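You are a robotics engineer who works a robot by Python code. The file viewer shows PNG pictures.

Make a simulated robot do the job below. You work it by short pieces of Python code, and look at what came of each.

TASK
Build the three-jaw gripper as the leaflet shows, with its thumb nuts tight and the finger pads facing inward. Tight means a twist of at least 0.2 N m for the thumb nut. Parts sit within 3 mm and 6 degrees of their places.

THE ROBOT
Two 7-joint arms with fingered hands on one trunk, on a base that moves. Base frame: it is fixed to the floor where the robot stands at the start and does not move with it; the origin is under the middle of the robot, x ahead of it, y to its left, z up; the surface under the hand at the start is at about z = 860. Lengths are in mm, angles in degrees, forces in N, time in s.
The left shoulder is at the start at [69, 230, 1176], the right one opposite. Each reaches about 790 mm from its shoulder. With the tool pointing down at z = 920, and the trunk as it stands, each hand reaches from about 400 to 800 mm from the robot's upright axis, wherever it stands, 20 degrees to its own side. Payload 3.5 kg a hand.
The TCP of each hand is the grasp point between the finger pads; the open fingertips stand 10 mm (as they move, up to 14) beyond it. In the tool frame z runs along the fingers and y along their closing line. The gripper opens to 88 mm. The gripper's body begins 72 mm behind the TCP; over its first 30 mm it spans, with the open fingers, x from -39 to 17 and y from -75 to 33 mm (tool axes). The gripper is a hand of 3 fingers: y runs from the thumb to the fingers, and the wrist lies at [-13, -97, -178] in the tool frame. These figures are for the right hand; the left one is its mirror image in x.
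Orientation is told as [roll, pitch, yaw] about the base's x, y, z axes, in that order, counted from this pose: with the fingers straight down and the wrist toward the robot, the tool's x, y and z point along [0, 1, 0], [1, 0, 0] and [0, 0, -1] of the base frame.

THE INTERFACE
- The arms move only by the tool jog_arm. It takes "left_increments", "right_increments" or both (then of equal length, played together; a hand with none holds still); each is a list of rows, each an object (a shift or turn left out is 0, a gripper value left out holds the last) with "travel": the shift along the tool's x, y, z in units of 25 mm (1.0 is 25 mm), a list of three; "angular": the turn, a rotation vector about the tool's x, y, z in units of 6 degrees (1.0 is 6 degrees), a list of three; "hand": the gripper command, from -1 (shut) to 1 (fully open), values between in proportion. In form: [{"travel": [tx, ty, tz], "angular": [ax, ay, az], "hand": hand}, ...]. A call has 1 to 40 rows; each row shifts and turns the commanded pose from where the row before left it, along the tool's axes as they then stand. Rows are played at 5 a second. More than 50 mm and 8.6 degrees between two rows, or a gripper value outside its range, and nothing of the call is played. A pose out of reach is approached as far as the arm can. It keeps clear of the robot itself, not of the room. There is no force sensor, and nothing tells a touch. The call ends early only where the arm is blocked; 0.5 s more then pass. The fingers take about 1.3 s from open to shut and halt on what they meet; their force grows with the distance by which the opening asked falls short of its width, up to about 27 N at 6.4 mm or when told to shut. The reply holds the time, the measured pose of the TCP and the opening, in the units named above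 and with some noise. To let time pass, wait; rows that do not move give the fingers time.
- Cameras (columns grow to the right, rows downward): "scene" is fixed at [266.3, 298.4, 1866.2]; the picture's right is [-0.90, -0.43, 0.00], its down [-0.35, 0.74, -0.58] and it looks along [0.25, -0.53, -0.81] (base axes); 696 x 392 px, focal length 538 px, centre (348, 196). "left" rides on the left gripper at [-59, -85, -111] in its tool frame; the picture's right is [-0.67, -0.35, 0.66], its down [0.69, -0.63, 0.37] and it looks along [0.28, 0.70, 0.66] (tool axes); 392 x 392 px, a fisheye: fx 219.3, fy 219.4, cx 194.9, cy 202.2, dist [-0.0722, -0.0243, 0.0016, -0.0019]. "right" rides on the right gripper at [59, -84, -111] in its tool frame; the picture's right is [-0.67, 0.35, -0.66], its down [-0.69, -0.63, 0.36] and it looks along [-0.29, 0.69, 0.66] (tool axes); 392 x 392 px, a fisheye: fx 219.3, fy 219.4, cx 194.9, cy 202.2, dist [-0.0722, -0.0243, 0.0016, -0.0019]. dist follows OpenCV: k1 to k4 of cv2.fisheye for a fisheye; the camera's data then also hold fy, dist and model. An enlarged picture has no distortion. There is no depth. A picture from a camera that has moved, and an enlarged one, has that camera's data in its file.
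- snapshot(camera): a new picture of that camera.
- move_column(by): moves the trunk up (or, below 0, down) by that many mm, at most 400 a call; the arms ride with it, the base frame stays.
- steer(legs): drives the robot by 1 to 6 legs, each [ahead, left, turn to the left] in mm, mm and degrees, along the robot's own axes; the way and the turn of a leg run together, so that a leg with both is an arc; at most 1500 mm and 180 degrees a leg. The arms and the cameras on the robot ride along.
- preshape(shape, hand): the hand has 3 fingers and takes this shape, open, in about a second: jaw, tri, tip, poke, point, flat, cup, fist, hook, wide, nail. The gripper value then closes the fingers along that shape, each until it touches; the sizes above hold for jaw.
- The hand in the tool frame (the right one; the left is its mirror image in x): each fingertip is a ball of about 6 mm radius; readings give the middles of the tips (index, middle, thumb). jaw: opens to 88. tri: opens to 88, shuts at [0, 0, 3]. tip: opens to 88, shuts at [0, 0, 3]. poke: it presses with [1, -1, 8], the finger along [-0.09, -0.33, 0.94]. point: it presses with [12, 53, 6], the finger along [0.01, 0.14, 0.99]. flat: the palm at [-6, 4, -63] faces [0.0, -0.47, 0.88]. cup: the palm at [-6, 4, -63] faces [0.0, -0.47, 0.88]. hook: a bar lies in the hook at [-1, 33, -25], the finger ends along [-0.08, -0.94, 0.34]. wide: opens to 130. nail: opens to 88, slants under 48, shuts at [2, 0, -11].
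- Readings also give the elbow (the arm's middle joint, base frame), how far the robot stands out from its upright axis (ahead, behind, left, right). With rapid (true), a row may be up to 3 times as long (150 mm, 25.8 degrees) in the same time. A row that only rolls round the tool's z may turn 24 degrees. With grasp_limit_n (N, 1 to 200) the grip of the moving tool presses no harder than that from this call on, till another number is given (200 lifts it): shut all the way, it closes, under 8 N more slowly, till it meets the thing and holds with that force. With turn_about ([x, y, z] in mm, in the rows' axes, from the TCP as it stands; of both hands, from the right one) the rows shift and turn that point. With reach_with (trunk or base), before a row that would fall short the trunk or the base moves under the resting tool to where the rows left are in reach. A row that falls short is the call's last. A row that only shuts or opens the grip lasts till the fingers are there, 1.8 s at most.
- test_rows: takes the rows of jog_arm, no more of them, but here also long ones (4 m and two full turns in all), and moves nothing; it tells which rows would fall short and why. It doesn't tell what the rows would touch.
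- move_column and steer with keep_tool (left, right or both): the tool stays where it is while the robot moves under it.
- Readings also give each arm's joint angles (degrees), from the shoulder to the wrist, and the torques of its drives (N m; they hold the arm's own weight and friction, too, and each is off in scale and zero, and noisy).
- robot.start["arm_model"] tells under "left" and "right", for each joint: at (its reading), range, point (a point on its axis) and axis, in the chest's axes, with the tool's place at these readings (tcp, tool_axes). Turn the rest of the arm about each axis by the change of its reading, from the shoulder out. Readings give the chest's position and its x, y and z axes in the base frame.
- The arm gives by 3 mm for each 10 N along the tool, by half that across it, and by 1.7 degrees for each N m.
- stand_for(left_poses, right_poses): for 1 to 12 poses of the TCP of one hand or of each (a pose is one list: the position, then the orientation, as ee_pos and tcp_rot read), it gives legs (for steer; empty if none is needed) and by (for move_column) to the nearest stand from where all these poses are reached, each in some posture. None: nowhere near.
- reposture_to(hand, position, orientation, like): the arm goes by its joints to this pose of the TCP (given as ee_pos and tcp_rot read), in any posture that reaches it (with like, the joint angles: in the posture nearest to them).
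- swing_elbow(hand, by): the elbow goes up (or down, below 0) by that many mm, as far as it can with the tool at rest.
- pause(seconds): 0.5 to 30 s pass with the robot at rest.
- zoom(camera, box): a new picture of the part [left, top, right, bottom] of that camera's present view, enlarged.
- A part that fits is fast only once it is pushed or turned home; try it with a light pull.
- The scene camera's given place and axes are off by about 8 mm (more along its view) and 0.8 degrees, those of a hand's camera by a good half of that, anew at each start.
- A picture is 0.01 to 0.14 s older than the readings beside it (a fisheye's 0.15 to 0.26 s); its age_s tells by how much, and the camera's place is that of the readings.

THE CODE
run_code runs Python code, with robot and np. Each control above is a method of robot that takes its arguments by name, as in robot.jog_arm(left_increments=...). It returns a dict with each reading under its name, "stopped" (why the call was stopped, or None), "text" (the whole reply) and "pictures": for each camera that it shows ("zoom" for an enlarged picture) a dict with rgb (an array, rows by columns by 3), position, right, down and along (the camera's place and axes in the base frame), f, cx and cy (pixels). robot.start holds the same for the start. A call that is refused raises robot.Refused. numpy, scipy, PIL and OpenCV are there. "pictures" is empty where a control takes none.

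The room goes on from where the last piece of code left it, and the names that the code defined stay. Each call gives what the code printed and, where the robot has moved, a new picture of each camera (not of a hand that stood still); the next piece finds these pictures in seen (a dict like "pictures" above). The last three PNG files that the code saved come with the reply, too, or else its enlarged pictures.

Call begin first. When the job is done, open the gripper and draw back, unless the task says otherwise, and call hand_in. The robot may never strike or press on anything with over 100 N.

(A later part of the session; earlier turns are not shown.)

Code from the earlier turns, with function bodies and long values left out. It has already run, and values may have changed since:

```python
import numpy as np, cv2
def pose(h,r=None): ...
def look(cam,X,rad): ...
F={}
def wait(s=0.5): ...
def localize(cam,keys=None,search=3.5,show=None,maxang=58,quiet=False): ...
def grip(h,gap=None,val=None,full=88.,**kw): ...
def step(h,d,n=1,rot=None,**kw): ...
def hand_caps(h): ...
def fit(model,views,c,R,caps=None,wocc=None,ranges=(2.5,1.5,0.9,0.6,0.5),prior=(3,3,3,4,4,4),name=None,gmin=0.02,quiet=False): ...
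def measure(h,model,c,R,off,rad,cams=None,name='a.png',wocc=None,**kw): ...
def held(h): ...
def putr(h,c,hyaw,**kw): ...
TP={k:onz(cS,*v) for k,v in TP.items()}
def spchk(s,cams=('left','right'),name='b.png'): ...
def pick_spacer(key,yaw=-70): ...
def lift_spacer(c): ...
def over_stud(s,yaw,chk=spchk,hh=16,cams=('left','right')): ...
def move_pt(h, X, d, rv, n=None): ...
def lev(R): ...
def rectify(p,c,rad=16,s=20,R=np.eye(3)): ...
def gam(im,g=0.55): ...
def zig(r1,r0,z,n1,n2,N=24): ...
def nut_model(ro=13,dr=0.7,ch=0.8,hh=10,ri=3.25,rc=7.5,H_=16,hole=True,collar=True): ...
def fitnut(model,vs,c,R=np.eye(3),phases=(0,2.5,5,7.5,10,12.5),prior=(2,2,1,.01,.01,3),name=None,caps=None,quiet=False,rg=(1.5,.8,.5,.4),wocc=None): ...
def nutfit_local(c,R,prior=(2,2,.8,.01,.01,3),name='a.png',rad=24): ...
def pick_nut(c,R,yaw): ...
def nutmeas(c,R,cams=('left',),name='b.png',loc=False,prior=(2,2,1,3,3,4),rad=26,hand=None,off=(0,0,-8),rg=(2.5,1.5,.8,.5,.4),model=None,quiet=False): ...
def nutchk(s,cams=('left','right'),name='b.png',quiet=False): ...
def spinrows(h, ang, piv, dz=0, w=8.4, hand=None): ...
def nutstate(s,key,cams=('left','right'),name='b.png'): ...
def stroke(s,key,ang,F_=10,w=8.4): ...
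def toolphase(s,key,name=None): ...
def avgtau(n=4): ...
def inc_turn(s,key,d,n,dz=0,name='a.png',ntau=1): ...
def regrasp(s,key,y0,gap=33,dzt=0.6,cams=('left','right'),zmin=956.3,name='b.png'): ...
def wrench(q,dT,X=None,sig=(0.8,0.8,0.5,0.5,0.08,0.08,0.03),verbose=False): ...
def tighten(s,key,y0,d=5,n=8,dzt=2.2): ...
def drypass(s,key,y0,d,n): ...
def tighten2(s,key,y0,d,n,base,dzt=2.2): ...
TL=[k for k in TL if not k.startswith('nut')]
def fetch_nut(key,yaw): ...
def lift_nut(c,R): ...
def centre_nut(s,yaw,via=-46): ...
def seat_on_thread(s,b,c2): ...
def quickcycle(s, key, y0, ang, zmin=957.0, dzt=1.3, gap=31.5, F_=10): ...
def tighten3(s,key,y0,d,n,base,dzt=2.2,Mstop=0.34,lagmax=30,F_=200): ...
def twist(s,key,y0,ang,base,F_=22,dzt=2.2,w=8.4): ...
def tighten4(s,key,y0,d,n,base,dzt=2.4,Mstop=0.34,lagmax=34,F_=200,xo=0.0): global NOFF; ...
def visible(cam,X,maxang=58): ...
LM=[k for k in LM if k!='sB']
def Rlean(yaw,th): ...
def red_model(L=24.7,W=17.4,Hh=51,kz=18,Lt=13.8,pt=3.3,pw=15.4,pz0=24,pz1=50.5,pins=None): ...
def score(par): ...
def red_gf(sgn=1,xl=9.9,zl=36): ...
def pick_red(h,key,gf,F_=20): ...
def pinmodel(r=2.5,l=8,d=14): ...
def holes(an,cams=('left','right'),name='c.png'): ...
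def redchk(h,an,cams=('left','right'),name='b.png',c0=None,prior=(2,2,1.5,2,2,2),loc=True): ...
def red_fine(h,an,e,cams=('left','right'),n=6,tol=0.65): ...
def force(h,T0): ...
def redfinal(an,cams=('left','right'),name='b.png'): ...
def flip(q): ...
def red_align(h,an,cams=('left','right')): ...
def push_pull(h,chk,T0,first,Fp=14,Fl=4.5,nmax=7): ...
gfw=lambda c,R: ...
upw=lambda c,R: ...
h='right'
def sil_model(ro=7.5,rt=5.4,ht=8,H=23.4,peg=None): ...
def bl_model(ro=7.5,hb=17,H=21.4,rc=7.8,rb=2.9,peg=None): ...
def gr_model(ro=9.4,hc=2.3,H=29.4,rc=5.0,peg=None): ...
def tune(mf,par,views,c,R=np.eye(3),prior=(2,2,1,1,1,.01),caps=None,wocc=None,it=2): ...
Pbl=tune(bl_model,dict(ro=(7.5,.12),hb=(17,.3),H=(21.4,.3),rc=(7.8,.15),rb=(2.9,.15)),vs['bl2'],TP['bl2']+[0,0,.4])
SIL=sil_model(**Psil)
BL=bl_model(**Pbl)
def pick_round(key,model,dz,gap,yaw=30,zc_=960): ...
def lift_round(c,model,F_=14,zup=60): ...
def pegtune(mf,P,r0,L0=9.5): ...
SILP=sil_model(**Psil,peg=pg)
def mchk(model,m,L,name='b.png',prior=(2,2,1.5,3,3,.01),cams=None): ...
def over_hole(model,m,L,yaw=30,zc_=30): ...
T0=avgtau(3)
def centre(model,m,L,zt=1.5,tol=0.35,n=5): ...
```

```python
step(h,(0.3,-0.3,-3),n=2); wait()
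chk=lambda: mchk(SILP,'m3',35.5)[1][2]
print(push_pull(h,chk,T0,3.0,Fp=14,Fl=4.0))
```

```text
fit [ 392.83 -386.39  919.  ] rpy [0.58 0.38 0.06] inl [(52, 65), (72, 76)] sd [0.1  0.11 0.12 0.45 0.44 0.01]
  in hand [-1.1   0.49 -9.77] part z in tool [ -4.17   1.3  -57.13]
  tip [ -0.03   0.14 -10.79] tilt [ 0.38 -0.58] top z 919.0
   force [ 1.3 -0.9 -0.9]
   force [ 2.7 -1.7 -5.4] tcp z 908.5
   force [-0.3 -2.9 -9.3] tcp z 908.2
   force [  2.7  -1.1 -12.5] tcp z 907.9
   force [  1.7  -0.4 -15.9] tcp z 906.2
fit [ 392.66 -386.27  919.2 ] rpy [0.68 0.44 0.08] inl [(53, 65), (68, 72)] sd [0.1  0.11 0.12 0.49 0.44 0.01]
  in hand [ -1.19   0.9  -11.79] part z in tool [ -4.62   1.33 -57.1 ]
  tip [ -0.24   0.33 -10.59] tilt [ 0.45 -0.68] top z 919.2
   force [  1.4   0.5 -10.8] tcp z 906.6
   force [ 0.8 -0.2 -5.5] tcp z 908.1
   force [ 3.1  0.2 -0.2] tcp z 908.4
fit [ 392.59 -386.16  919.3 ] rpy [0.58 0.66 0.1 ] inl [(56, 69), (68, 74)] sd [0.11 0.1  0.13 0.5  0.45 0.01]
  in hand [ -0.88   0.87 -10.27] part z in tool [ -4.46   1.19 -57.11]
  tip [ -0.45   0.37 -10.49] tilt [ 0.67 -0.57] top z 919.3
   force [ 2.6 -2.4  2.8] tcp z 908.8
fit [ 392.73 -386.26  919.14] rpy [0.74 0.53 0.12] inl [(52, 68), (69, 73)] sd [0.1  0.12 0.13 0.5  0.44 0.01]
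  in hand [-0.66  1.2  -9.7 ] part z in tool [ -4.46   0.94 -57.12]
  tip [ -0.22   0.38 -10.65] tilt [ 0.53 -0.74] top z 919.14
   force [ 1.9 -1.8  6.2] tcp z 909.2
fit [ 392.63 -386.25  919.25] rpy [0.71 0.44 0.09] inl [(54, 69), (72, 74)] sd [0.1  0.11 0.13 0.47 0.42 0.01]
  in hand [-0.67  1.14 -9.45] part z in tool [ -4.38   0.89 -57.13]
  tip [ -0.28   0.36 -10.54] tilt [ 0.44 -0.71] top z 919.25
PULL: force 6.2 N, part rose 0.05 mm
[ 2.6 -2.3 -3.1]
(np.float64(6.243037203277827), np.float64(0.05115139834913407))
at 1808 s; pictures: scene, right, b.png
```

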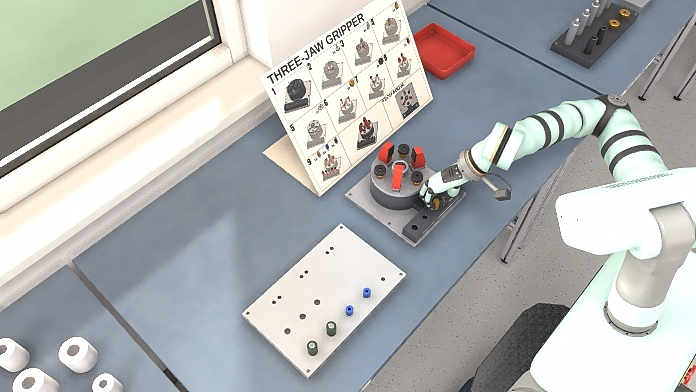

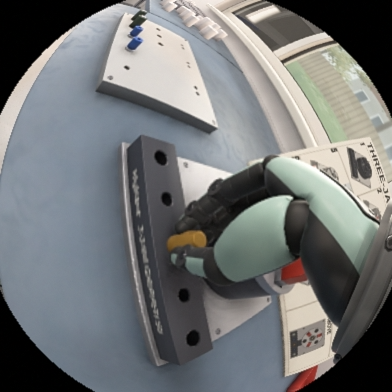

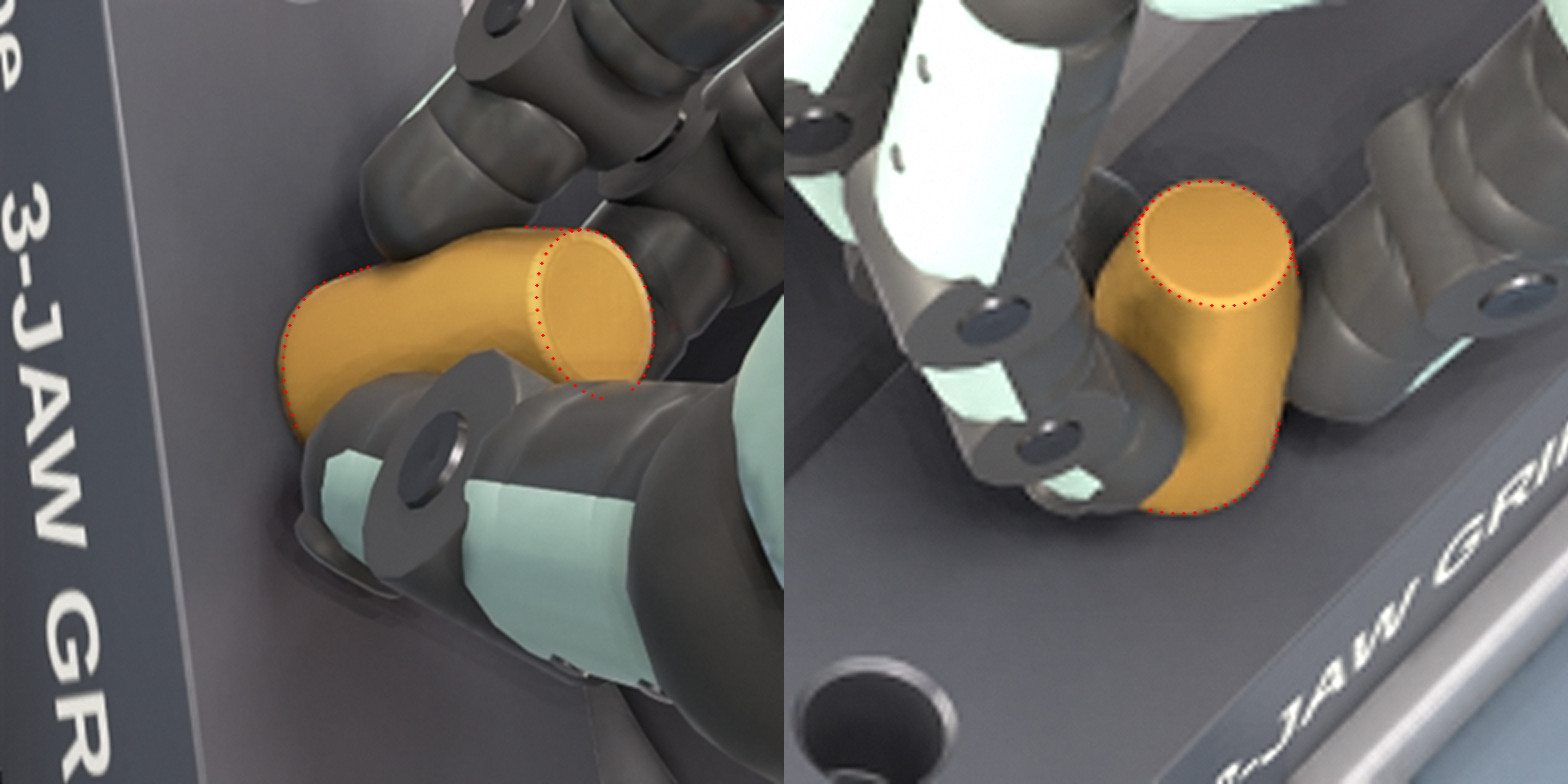

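```python
def release(model,gap,L):
    c,R=held(h); grip(h,gap); wait(); step(h,(0,0,14),n=2); step(h,(0,0,46),n=2); wait()
    for k in (h,'scene'): localize(k,quiet=True)
    return fit(model,[look(k,c-[0,0,12],24) for k in (h,'scene')],c,np.eye(3),caps=hand_caps(h),prior=(2,2,1.5,3,3,.01),name='c.png')
FIN={}
FIN['m3']=release(SIL,26,24)
TP['bl2']=np.array([439.7,-139.65,900.09]); TP['bl1']=np.array([453.7,-91.7,900.0])
TL.remove('bl2')
c=pick_round('bl2',BL,6.5,28,zc_=970)
```

```text
right gap 26.5 [[7.8, 18.3, 2.9], [-8.6, 19.1, 3.6], [-0.9, -19.9, 2.5]]
fit [ 392.72 -386.18  918.94] rpy [0.2  0.39 0.  ] inl [(123, 129), (122, 130)] sd [0.09 0.09 0.14 0.34 0.33 0.01]
right gap 27.3 [[7.8, 18.3, 2.9], [-7.1, 19.9, 2.6], [-0.9, -19.9, 2.5]]
right at [ 443.23 -141.84  968.77] [-0.22 -0.16 29.89] err [ 3.53 -2.19 -1.23] q [100.7, 25.1, -61.0, 104.1, 90.9, -94.3, 80.9]
right at [ 439.35 -139.52  928.03] [ 0.43  0.22 29.88] err [-0.35  0.13 -0.06] q [95.3, 23.6, -62.9, 105.5, 85.1, -93.1, 81.3]
loc right ['TNL', 'TNR', 'gr1', 'gr2', 'bl1'] rot [ 0.03 -0.01  0.04] shift [ 0.44 -0.13  0.27] res 0.83
fit [ 439.81 -139.63  899.87] rpy [-0.  0. -0.] inl [(151, 167)] sd [0.37 0.06 0.55 0.01 0.01 0.01]
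  approach err [ -0.48  -0.26 -16.4 ]
  approach err [ 1.64 -1.01 -0.48]
  approach err [-0.16  0.87 -0.6 ]
  part [ 439.42 -139.67  899.47] [-0. -0. -0.] [(153, 168)]
  approach err [ -0.16   0.87 -19.1 ]
  approach err [-0.08  0.6   1.19]
  approach err [-0.25  0.33 -0.67]
  part [ 439.34 -139.53  901.09] [-0. -0. -0.] [(157, 173)]
in tool [ 0.39  0.93 -5.84]
at 1822 s; pictures: scene, right, c.png, a.png
```

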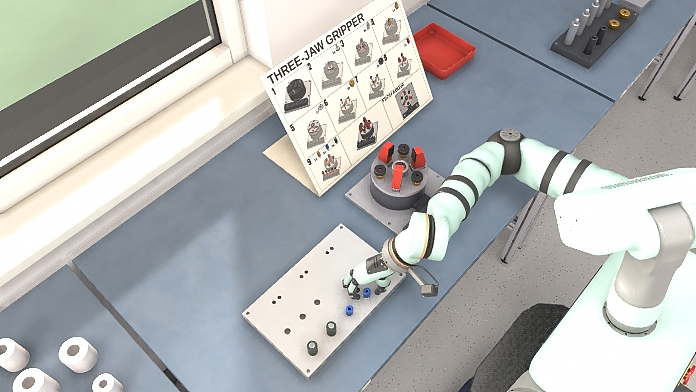

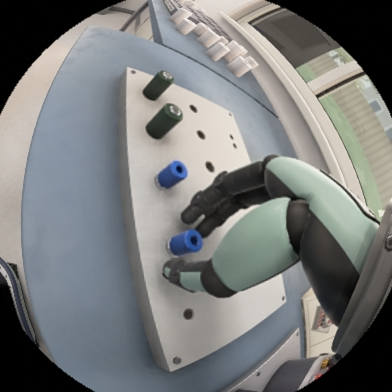

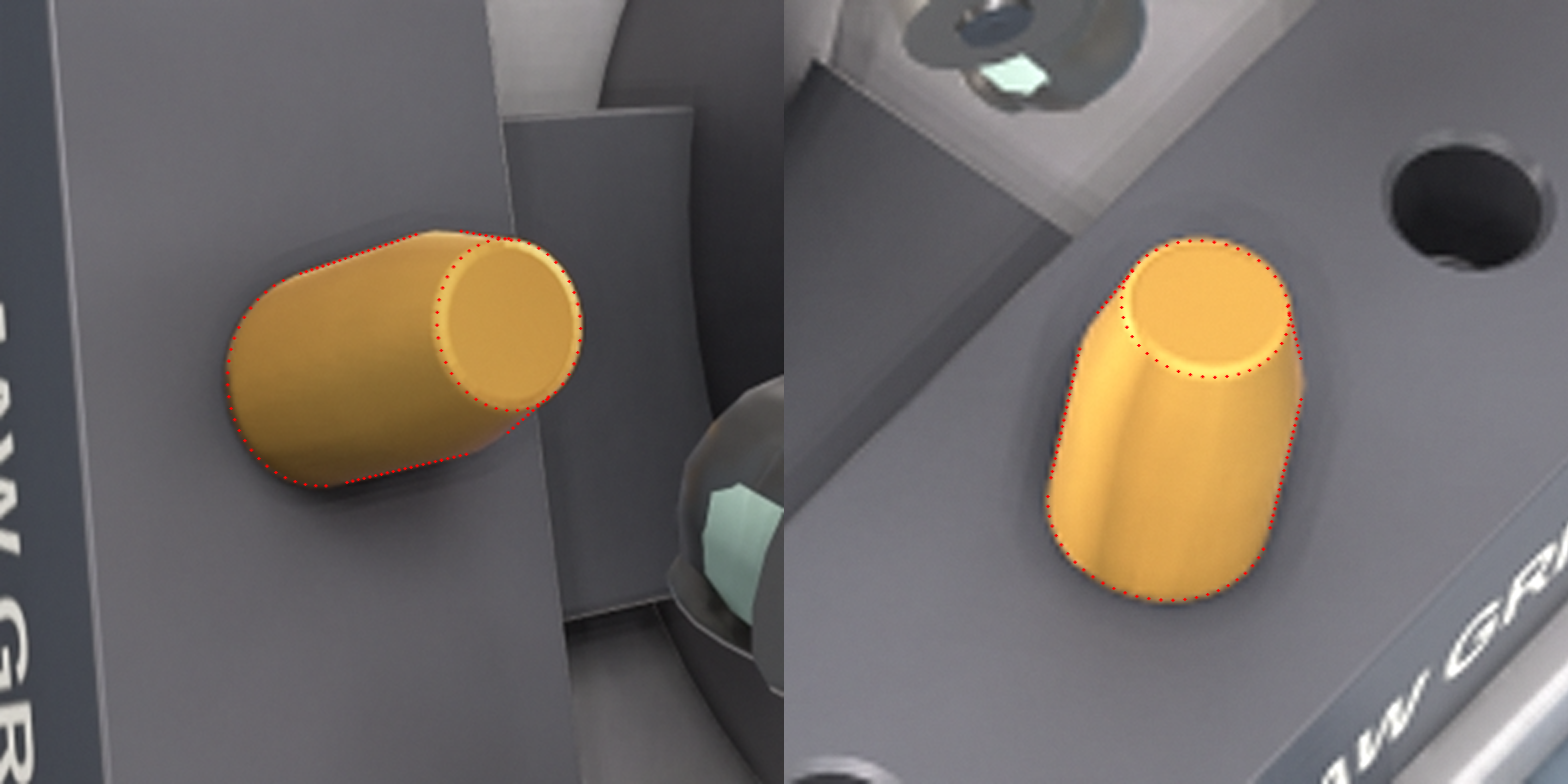

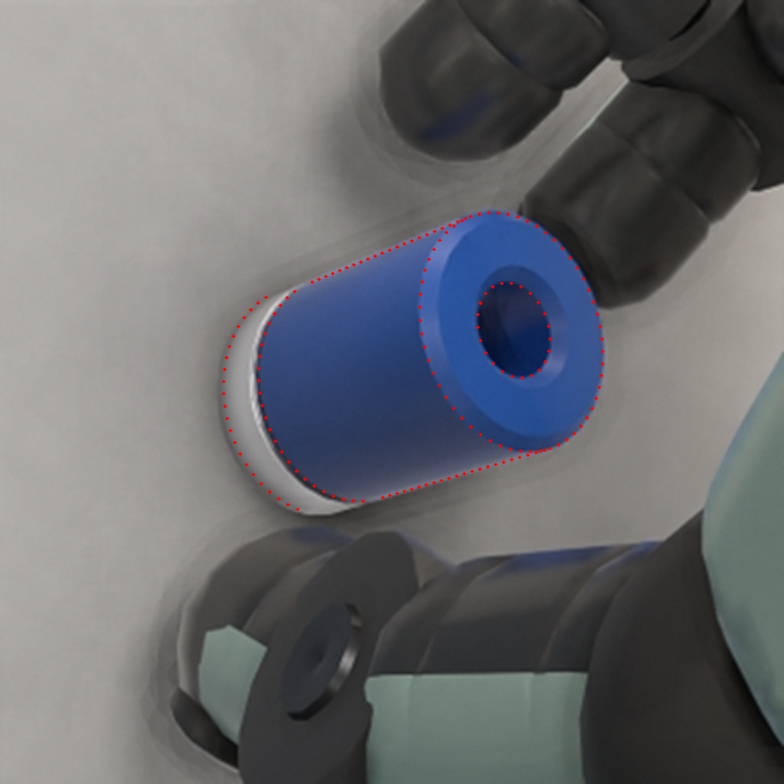

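```python
c2,R2=lift_round(c,BL)
pgb=pegtune(bl_model,Pbl,4.7,L0=11)
BLP=bl_model(**Pbl,peg=pgb)
c,R=held(h); c2,R2=measure(h,BLP,c,R,(0,0,-17),24,name='a.png',prior=(2,2,1.5,3,3,.01))
```

```text
right gap 7.1 [[6.5, 10.8, 2.9], [-7.5, 8.8, 4.0], [0.9, -12.2, 3.4]]
right gap 6.3 [[8.0, 9.8, 2.9], [-8.7, 8.7, 3.2], [-0.1, -9.5, 3.0]]
right gap 7.5 [[6.6, 9.8, 2.5], [-6.5, 7.5, 4.0], [0.1, -10.6, 2.2]]
loc right ['TFR', 'TNL', 'TNR', 'gr1', 'gr2', 'bl1', 'NL'] rot [-0.03 -0.05  0.07] shift [-0.17 -1.98 -0.65] res 0.79
fit [ 437.17 -137.95  961.79] rpy [1.84 3.54 0.06] inl [(93, 119), (104, 117)] sd [0.1  0.08 0.15 0.47 0.51 0.01]
  in hand [ 1.03  0.63 -6.53] part z in tool [ -3.57   2.02 -57.15]
4.3 [0.76, 0.74, 0.73, 0.74, 0.72, 0.73, 0.73, 0.77, 0.79, 0.77, 0.72]
4.5 [0.74, 0.73, 0.71, 0.72, 0.72, 0.71, 0.74, 0.79, 0.76, 0.75, 0.7]
4.7 [0.73, 0.71, 0.71, 0.72, 0.72, 0.73, 0.77, 0.79, 0.75, 0.71, 0.7]
4.9 [0.71, 0.71, 0.71, 0.7, 0.72, 0.78, 0.81, 0.75, 0.73, 0.67, 0.68]
5.1 [0.71, 0.71, 0.7, 0.72, 0.77, 0.77, 0.76, 0.72, 0.65, 0.67, 0.66]
0.8109965635738832 4.9 11.5
fit [ 437.07 -137.97  961.9 ] rpy [1.94 3.8  0.06] inl [(110, 150), (125, 144)] sd [0.1  0.08 0.14 0.3  0.27 0.01]
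  in hand [ 1.07  0.53 -6.63] part z in tool [ -3.79   2.2  -57.13]
at 1827 s; pictures: scene, right, a.png
```

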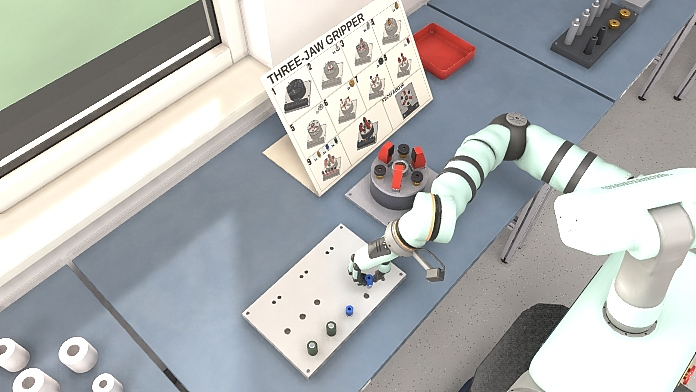

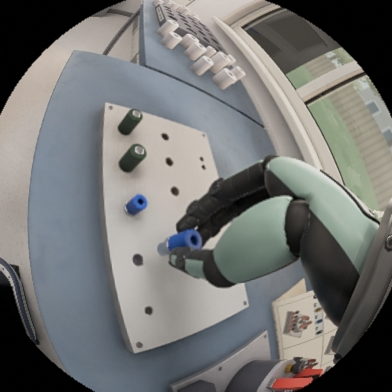

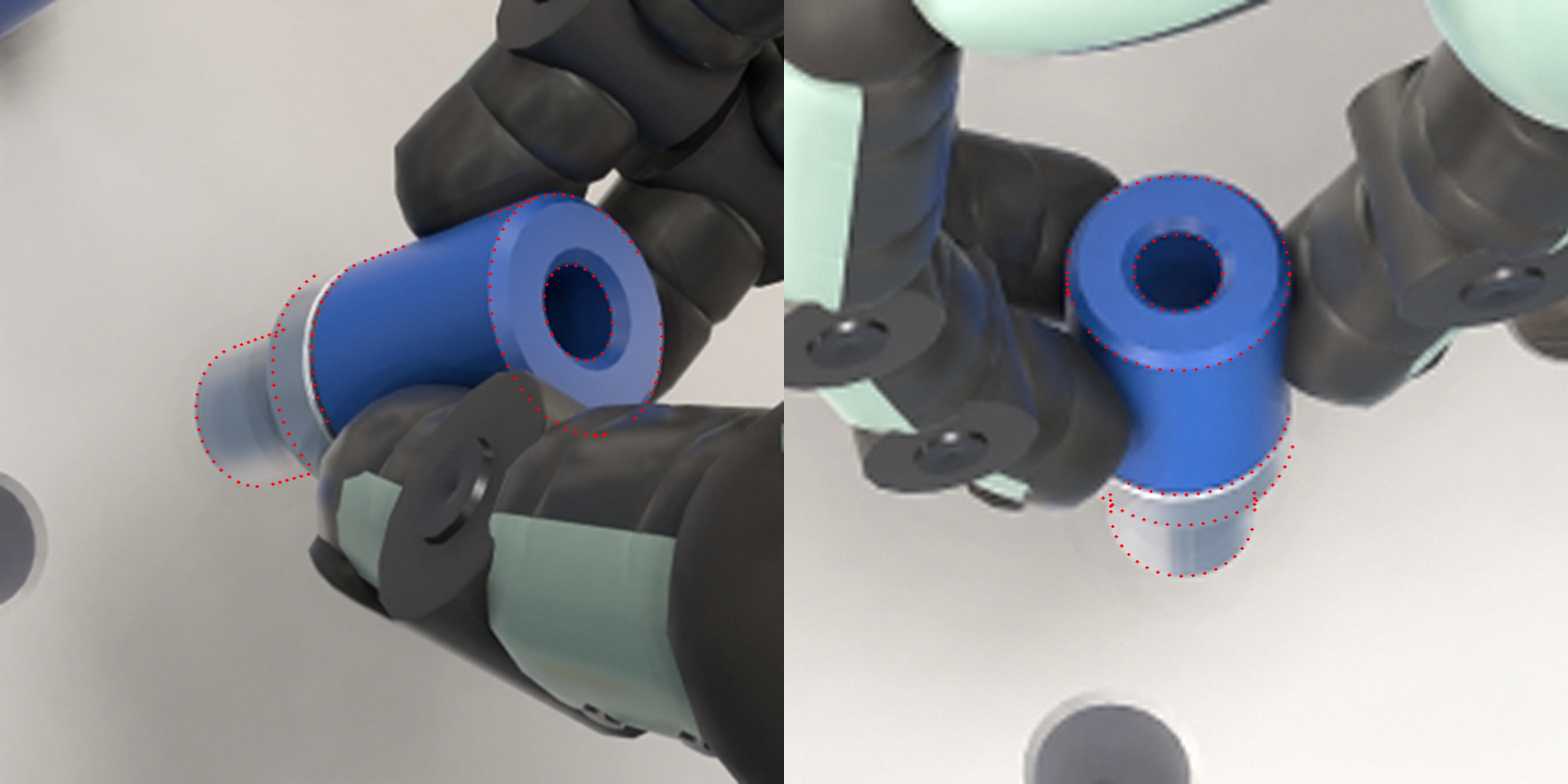

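```python
MZ=894.5
LM.remove('m4')
LB=33.5
def over_hole(model,m,L,yaw=30,zc_=45):
    s=np.r_[F[m][:2],MZ]
    p,_=pose(h); c,R=held(h)
    if c[2]<MZ+L+zc_-3: step(h,(0,0,MZ+L+zc_-c[2]),n=1)
    putr(h,(s[0],s[1],MZ+L+zc_),yaw,it=1); wait(); mchk(model,m,L)
    putr(h,(s[0],s[1],MZ+L+6),yaw,loc=True,it=1); wait()
    return centre(model,m,L,zt=1.8,tol=0.45,n=6)
b,c2,R2=over_hole(BLP,'m4',LB,yaw=27)
```

```text
right at [ 386.98 -421.8   965.53] [-3.69 -2.23 27.12] err [ 3.75 -0.58 -0.91] q [71.7, 74.6, -39.5, 129.0, 100.4, -81.2, 50.3]
fit [ 385.86 -420.74  973.33] rpy [-0.53 -0.3  -2.78] inl [(126, 152), (108, 129)] sd [0.09 0.08 0.11 0.24 0.31 0.01]
  in hand [ 1.52  1.47 -6.09] part z in tool [ -3.02   2.31 -57.17]
  tip [ 3.22 -1.3  45.33] tilt [-0.28  0.54] top z 973.33
right at [ 381.44 -422.14  927.  ] [-3.06 -2.34 27.14] err [-1.11 -0.19 -0.94] q [65.4, 73.7, -40.7, 130.8, 92.9, -77.3, 49.7]
fit [ 381.43 -419.83  933.38] rpy [ 0.11 -0.42 -2.75] inl [(130, 157), (121, 136)] sd [0.09 0.08 0.11 0.24 0.29 0.01]
  in hand [ 1.69  1.28 -6.32] part z in tool [ -2.94   1.92 -57.19]
  tip [-1.12 -0.02  5.38] tilt [-0.42 -0.09] top z 933.38
fit [ 382.83 -419.96  931.85] rpy [ 0.99  0.6  -2.82] inl [(127, 153), (111, 136)] sd [0.08 0.08 0.11 0.25 0.28 0.01]
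  in hand [ 1.33  1.39 -6.21] part z in tool [ -4.19   2.25 -57.1 ]
  tip [-0.29  0.39  3.85] tilt [ 0.55 -1.01] top z 931.85
fit [ 382.64 -420.23  930.36] rpy [ 0.52  1.57 -2.78] inl [(120, 147), (110, 136)] sd [0.08 0.08 0.11 0.25 0.28 0.01]
  in hand [ 1.52  1.93 -6.2 ] part z in tool [ -4.27   3.36 -57.04]
  tip [-1.06 -0.12  2.37] tilt [ 1.54 -0.6 ] top z 930.36
fit [ 382.71 -419.59  930.95] rpy [ 0.09  0.35 -2.79] inl [(126, 149), (109, 135)] sd [0.09 0.08 0.11 0.25 0.28 0.01]
  in hand [ 1.57  1.95 -6.2 ] part z in tool [ -4.31   3.38 -57.04]
  tip [-0.28  0.23  2.95] tilt [ 0.34 -0.11] top z 930.95
at 1836 s; pictures: scene, right, b.png
```

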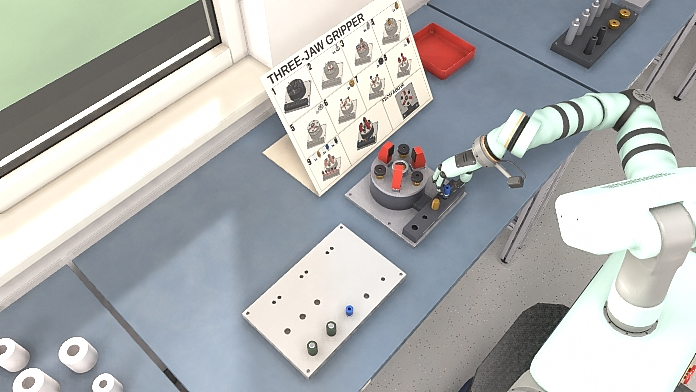

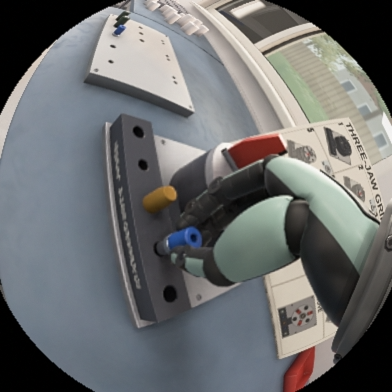

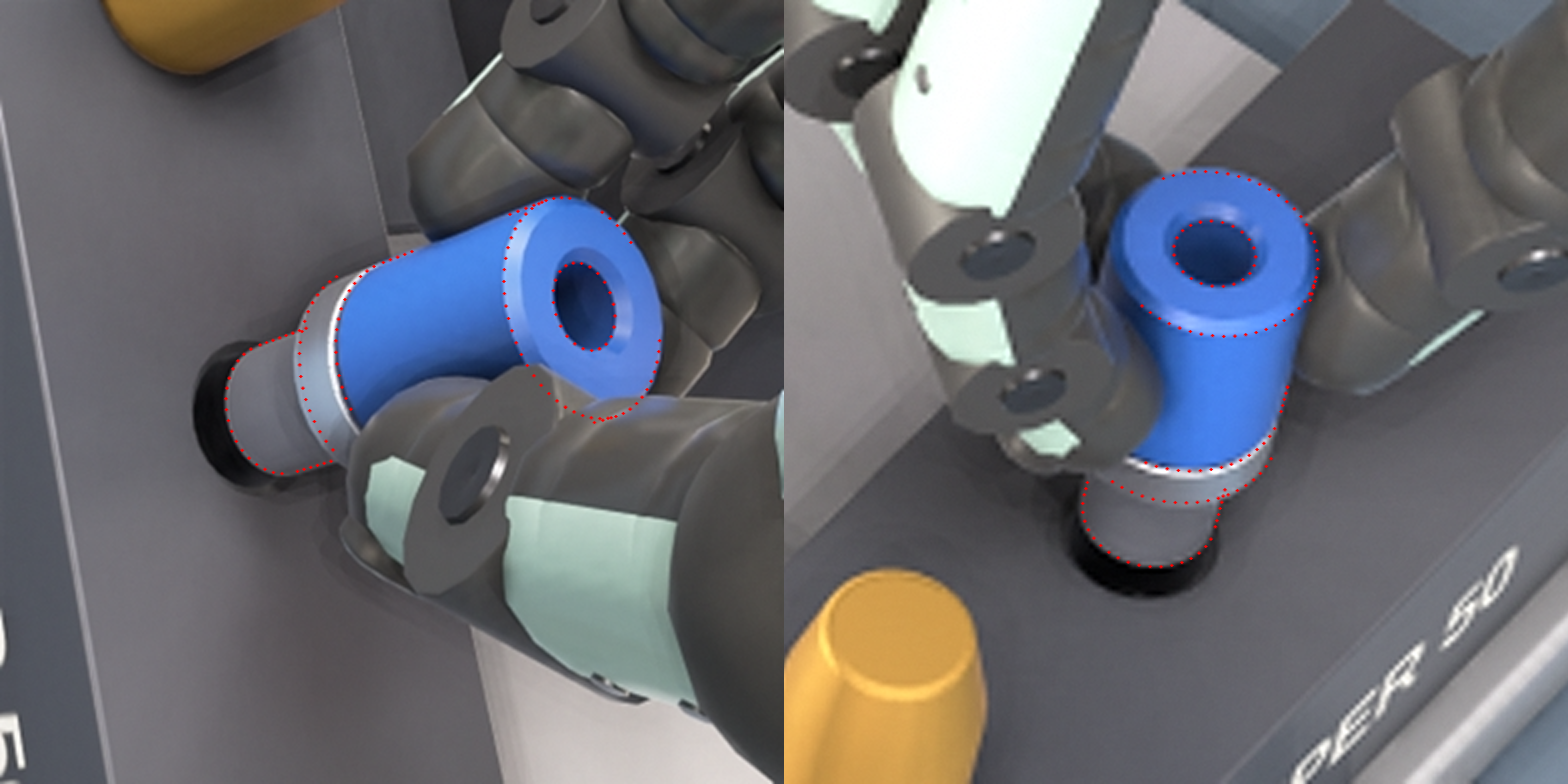

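```python
def enter(model,m,L,T0,n=7,depth=-4.5):
    b,c2,R2=mchk(model,m,L)
    for i in range(n):
        if b[2]<depth: return True,b
        e=(c2+R2@[0,0,-(L if b[2]>0.5 else 10)])[:2]-F[m][:2]
        step(h,(-e[0]*.6,-e[1]*.6,-2),n=2); wait(); b,c2,R2=mchk(model,m,L); f=force(h,T0); print('   force',f.round(1))
        if np.linalg.norm(R2[:2,2])*57.3>3.5 or f[2]<-6: return False,b
    return b[2]<depth,b
T0=avgtau(3)
ok,b=enter(BLP,'m4',LB,T0); print(ok,b)
```

```text
fit [ 382.67 -419.5   931.03] rpy [ 0.17  0.31 -2.78] inl [(122, 149), (111, 135)] sd [0.09 0.09 0.11 0.25 0.28 0.01]
  in hand [ 1.56  1.93 -6.21] part z in tool [ -4.36   3.3  -57.04]
  tip [-0.3   0.36  3.03] tilt [ 0.3  -0.18] top z 931.03
fit [ 382.67 -419.74  928.47] rpy [ 0.68  0.48 -2.8 ] inl [(135, 157), (108, 138)] sd [0.09 0.08 0.11 0.24 0.29 0.01]
  in hand [ 1.78  1.61 -6.43] part z in tool [ -4.91   3.25 -57.  ]
  tip [-0.39  0.43  0.47] tilt [ 0.45 -0.7 ] top z 928.47
   force [-0.3  0.2 -0.5]
fit [ 383.11 -420.04  926.01] rpy [ 0.66  1.24 -2.78] inl [(106, 123), (94, 115)] sd [0.09 0.08 0.11 0.33 0.39 0.01]
  in hand [ 1.61  1.8  -6.77] part z in tool [ -5.28   3.91 -56.92]
  tip [-0.39  0.14 -1.98] tilt [ 1.21 -0.72] top z 926.01
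   force [ 0.9 -0.  -2. ]
fit [ 383.57 -419.5   925.04] rpy [-0.16  1.91 -2.83] inl [(93, 120), (90, 110)] sd [0.09 0.09 0.12 0.38 0.44 0.01]
  in hand [ 1.18  2.19 -7.32] part z in tool [ -4.87   4.9  -56.88]
  tip [-0.35  0.22 -2.94] tilt [1.91 0.07] top z 925.04
   force [ 0.2  0.1 -3. ]
fit [ 383.98 -419.11  923.4 ] rpy [-0.89  2.1  -2.83] inl [(99, 128), (93, 117)] sd [0.09 0.08 0.11 0.45 0.56 0.01]
  in hand [ 1.19  2.55 -7.25] part z in tool [ -4.39   5.5  -56.87]
  tip [-0.07  0.18 -4.57] tilt [2.14 0.78] top z 923.4
   force [-0.4 -0.4 -2.5]
True [-0.07  0.18 -4.57]
at 1843 s; pictures: scene, right, b.png
```

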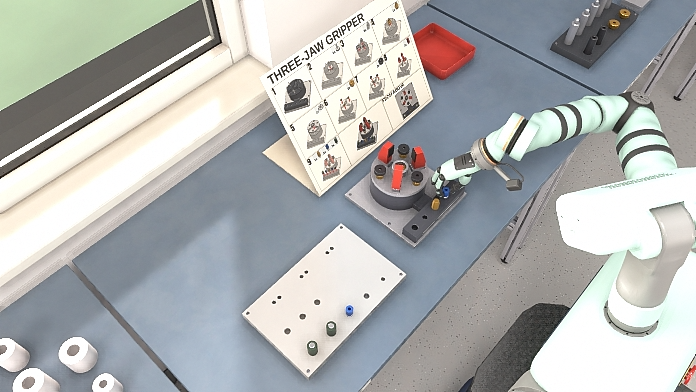

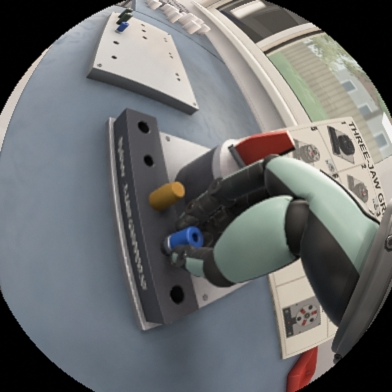

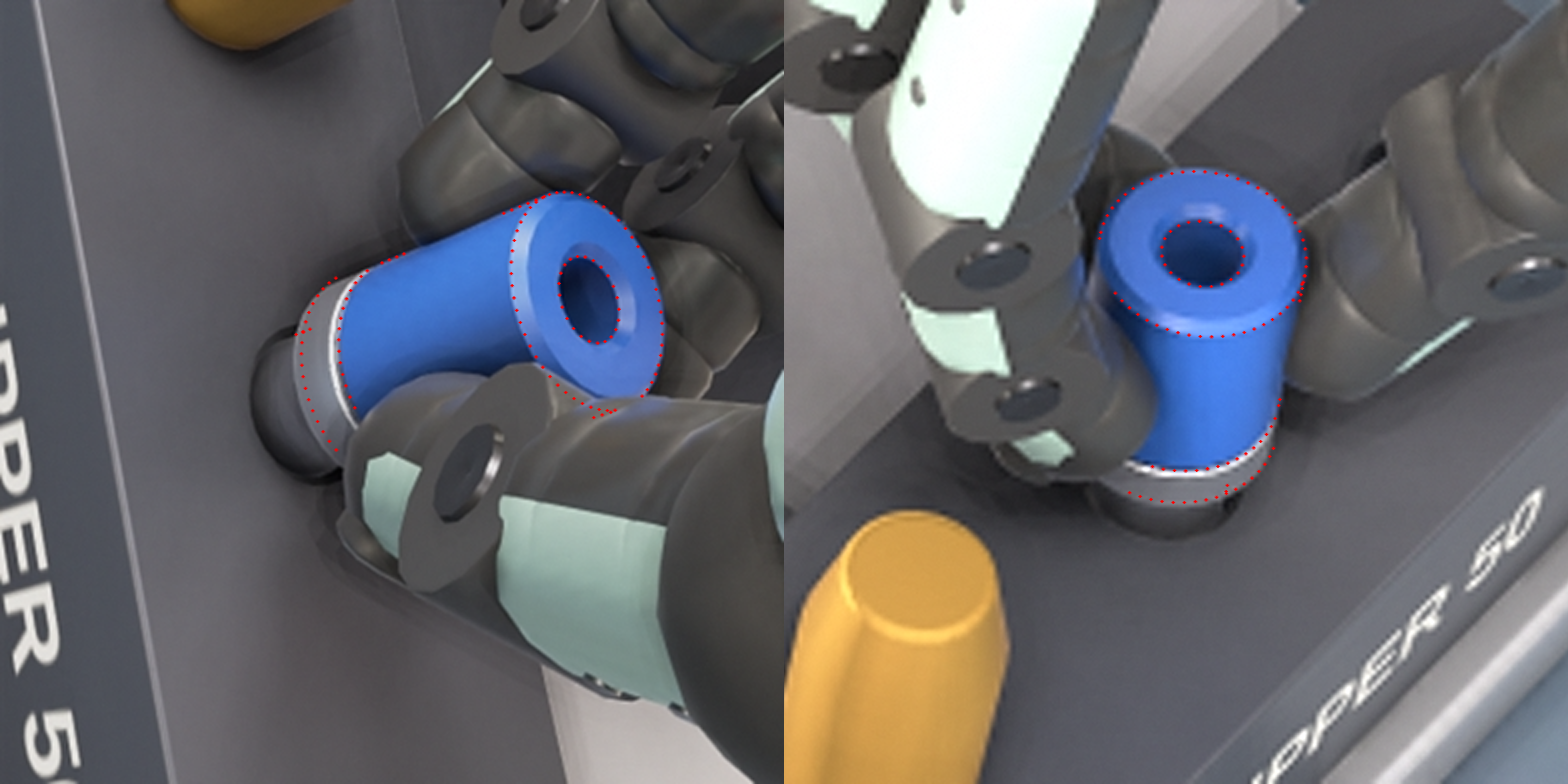

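```python
step(h,(-0.4,-0.2,0)); wait()
ok,b=enter(BLP,'m4',LB,T0,depth=-9.5); print(ok,b)
if ok:
    chk=lambda: mchk(BLP,'m4',LB)[1][2]
    print(push_pull(h,chk,T0,2.5,Fp=14,Fl=4.0))
```

```text
fit [ 382.9  -419.06  922.8 ] rpy [-0.53  0.85 -2.85] inl [(102, 127), (93, 116)] sd [0.09 0.08 0.11 0.47 0.51 0.01]
  in hand [ 1.82  2.23 -7.38] part z in tool [ -4.14   4.33 -56.99]
  tip [-0.41  0.41 -5.2 ] tilt [0.88 0.49] top z 922.8
fit [ 382.94 -418.59  922.59] rpy [-1.69  0.69 -2.87] inl [(111, 135), (106, 123)] sd [0.08 0.08 0.1  0.47 0.51 0.01]
  in hand [ 2.52  2.12 -7.58] part z in tool [ -3.15   4.79 -57.01]
  tip [-0.31  0.2  -5.39] tilt [0.78 1.65] top z 922.59
   force [-1.5  1.1 -4.7]
fit [ 383.12 -420.03  921.62] rpy [ 0.81  1.33 -2.84] inl [(93, 125), (91, 115)] sd [0.09 0.09 0.12 0.48 0.52 0.01]
  in hand [ 1.86  1.67 -8.28] part z in tool [ -5.52   4.09 -56.89]
  tip [-0.43  0.24 -6.36] tilt [ 1.29 -0.88] top z 921.62
   force [-2.4  0.8 -7.6]
False [-0.43  0.24 -6.36]
at 1846 s; pictures: scene, b.png
```

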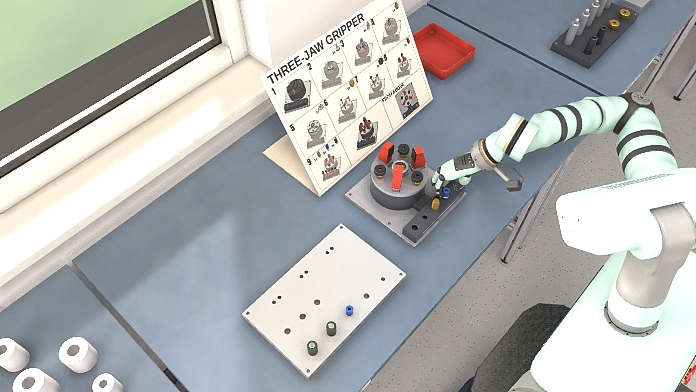

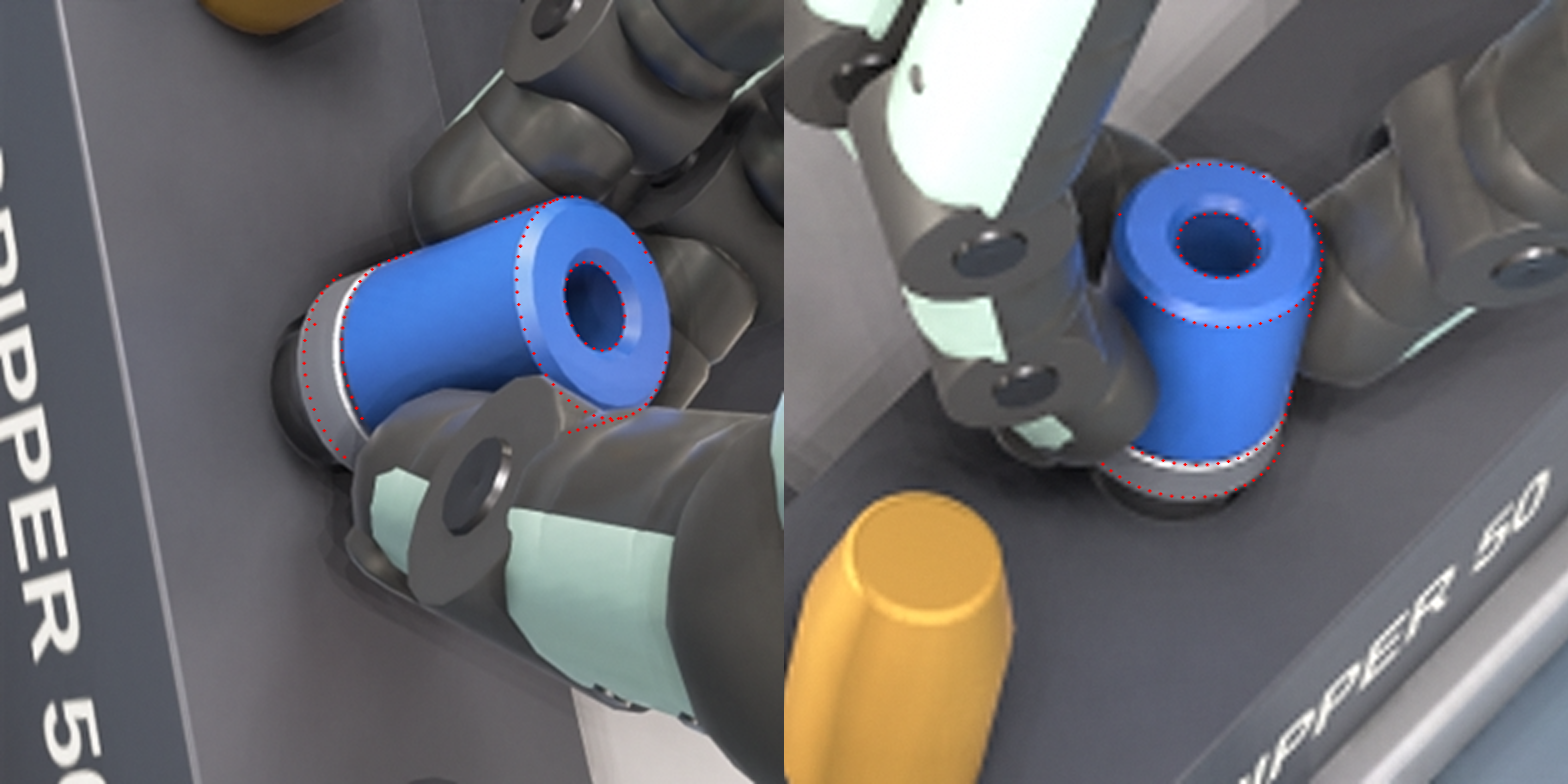

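```python
for i in range(4):
    step(h,(0,0,-2),n=2); wait(); b,c2,R2=mchk(BLP,'m4',LB); f=force(h,T0); print('   force',f.round(1))
    if np.linalg.norm(R2[:2,2])*57.3>3.5 or f[2]<-15 or c2[2]<917: break
```

```text
fit [ 382.45 -420.32  921.27] rpy [ 1.72  0.37 -2.83] inl [(98, 127), (95, 118)] sd [0.09 0.09 0.12 0.49 0.53 0.01]
  in hand [ 1.85  1.42 -8.51] part z in tool [ -5.85   2.89 -56.93]
  tip [-0.51  0.45 -6.71] tilt [ 0.29 -1.74] top z 921.27
   force [-2.8 -0.1 -9.2]
fit [ 381.94 -420.16  920.63] rpy [ 1.04 -0.82 -2.87] inl [(106, 130), (102, 121)] sd [0.08 0.08 0.11 0.53 0.56 0.01]
  in hand [ 0.94  1.76 -8.94] part z in tool [ -4.6    2.23 -57.07]
  tip [-0.35  0.19 -7.36] tilt [-0.87 -1.  ] top z 920.63
   force [ -2.1  -1.  -10. ]
fit [ 382.86 -420.26  917.55] rpy [ 1.46  0.37 -2.83] inl [(103, 117), (95, 114)] sd [0.09 0.09 0.11 0.53 0.57 0.01]
  in hand [ 0.78  1.98 -8.52] part z in tool [ -5.47   2.96 -56.96]
  tip [ -0.11   0.36 -10.44] tilt [ 0.3  -1.47] top z 917.55
   force [-1.  -0.4 -8.5]
fit [ 382.67 -419.72  916.85] rpy [ 0.14  0.25 -2.83] inl [(115, 128), (103, 117)] sd [0.09 0.08 0.11 0.52 0.54 0.01]
  in hand [ 0.93  2.02 -9.08] part z in tool [ -4.38   3.59 -57.02]
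  tip [ -0.27   0.12 -11.15] tilt [ 0.24 -0.15] top z 916.85
   force [ -1.4  -0.3 -10.8]
at 1851 s; pictures: scene, right, b.png
```

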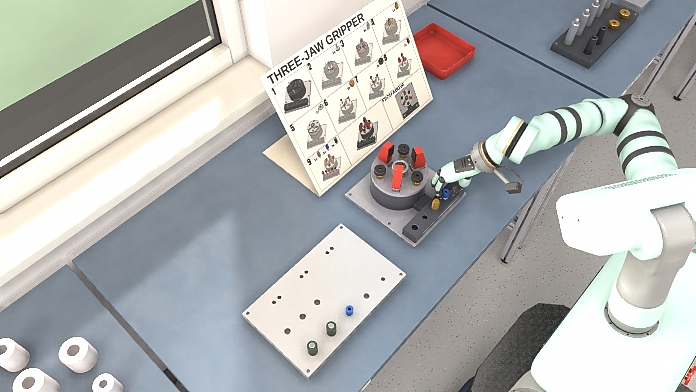

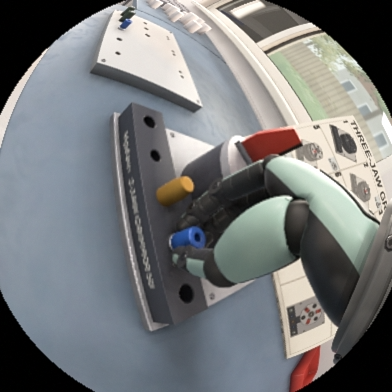

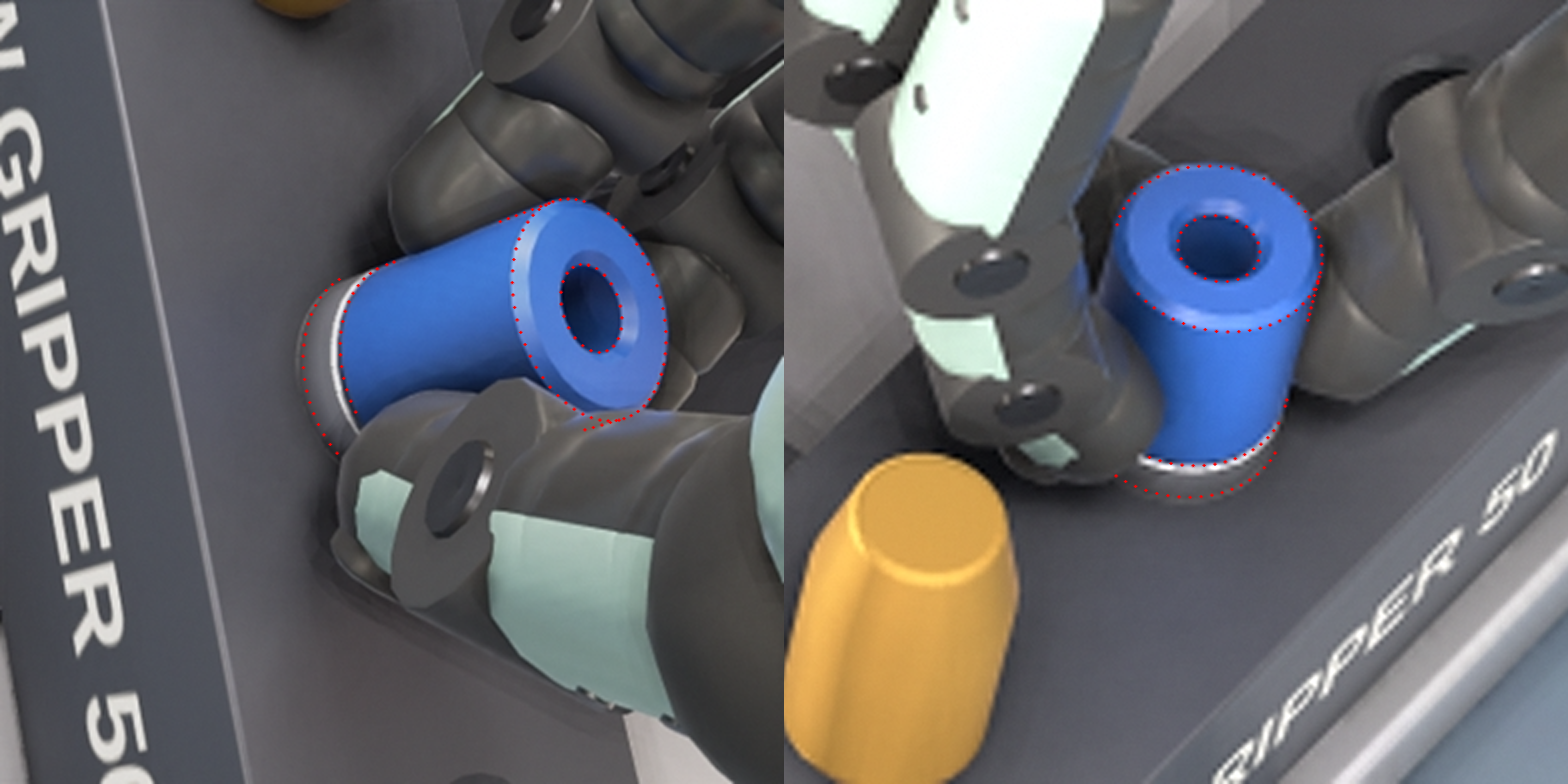

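```python
chk=lambda: mchk(BLP,'m4',LB)[1][2]
print(push_pull(h,chk,T0,2.0,Fp=15,Fl=4.0,nmax=8))
```

```text
fit [ 382.68 -419.65  916.82] rpy [ 0.06 -0.04 -2.84] inl [(121, 131), (111, 125)] sd [0.08 0.07 0.1  0.52 0.51 0.01]
  in hand [ 1.53  2.07 -9.91] part z in tool [ -4.29   3.47 -57.03]
  tip [ -0.1    0.14 -11.18] tilt [-0.04 -0.06] top z 916.82
   force [ -3.7   0.4 -13.3]
   force [ -2.8   1.5 -13.7] tcp z 903.8
   force [ -1.7   2.2 -18.6] tcp z 904.4
fit [ 382.7  -419.79  916.62] rpy [ 0.43  0.4  -2.87] inl [(121, 131), (103, 127)] sd [0.08 0.07 0.1  0.53 0.49 0.01]
  in hand [  1.76   3.1  -12.42] part z in tool [ -4.73   3.69 -56.99]
  tip [ -0.32   0.23 -11.38] tilt [ 0.38 -0.45] top z 916.62
   force [  1.    2.2 -11.8] tcp z 904.7
   force [-0.4  2.5 -6. ] tcp z 904.4
   force [ 0.8  1.2 -3.3] tcp z 905.2
   force [ 0.   0.3 -0.2] tcp z 905.4
fit [ 382.71 -419.57  916.77] rpy [ 0.63  0.46 -2.81] inl [(124, 132), (102, 130)] sd [0.09 0.08 0.1  0.48 0.48 0.01]
  in hand [  2.44   2.74 -10.45] part z in tool [ -4.81   3.26 -57.  ]
  tip [ -0.34   0.57 -11.23] tilt [ 0.43 -0.65] top z 916.77
   force [-1.2 -0.4  1.8] tcp z 905.9
fit [ 382.72 -419.6   916.8 ] rpy [ 0.35  0.32 -2.81] inl [(119, 133), (101, 129)] sd [0.08 0.08 0.1  0.51 0.5  0.01]
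  in hand [ 2.57  2.61 -9.99] part z in tool [ -4.49   3.27 -57.03]
  tip [ -0.25   0.37 -11.2 ] tilt [ 0.3  -0.37] top z 916.8
   force [-3.   1.5  5. ] tcp z 906.6
fit [ 382.56 -418.67  916.97] rpy [-1.3   0.12 -2.87] inl [(120, 132), (107, 130)] sd [0.08 0.08 0.1  0.46 0.44 0.01]
  in hand [ 3.55  3.07 -9.  ] part z in tool [ -3.06   3.96 -57.08]
  tip [ -0.34   0.33 -11.02] tilt [0.18 1.29] top z 916.97
PULL: force 5.0 N, part rose 0.36 mm
[ 0.4  0.8 -2.7]
(np.float64(5.004643050320167), np.float64(0.3581969889789889))
at 1863 s; pictures: scene, right, b.png
```

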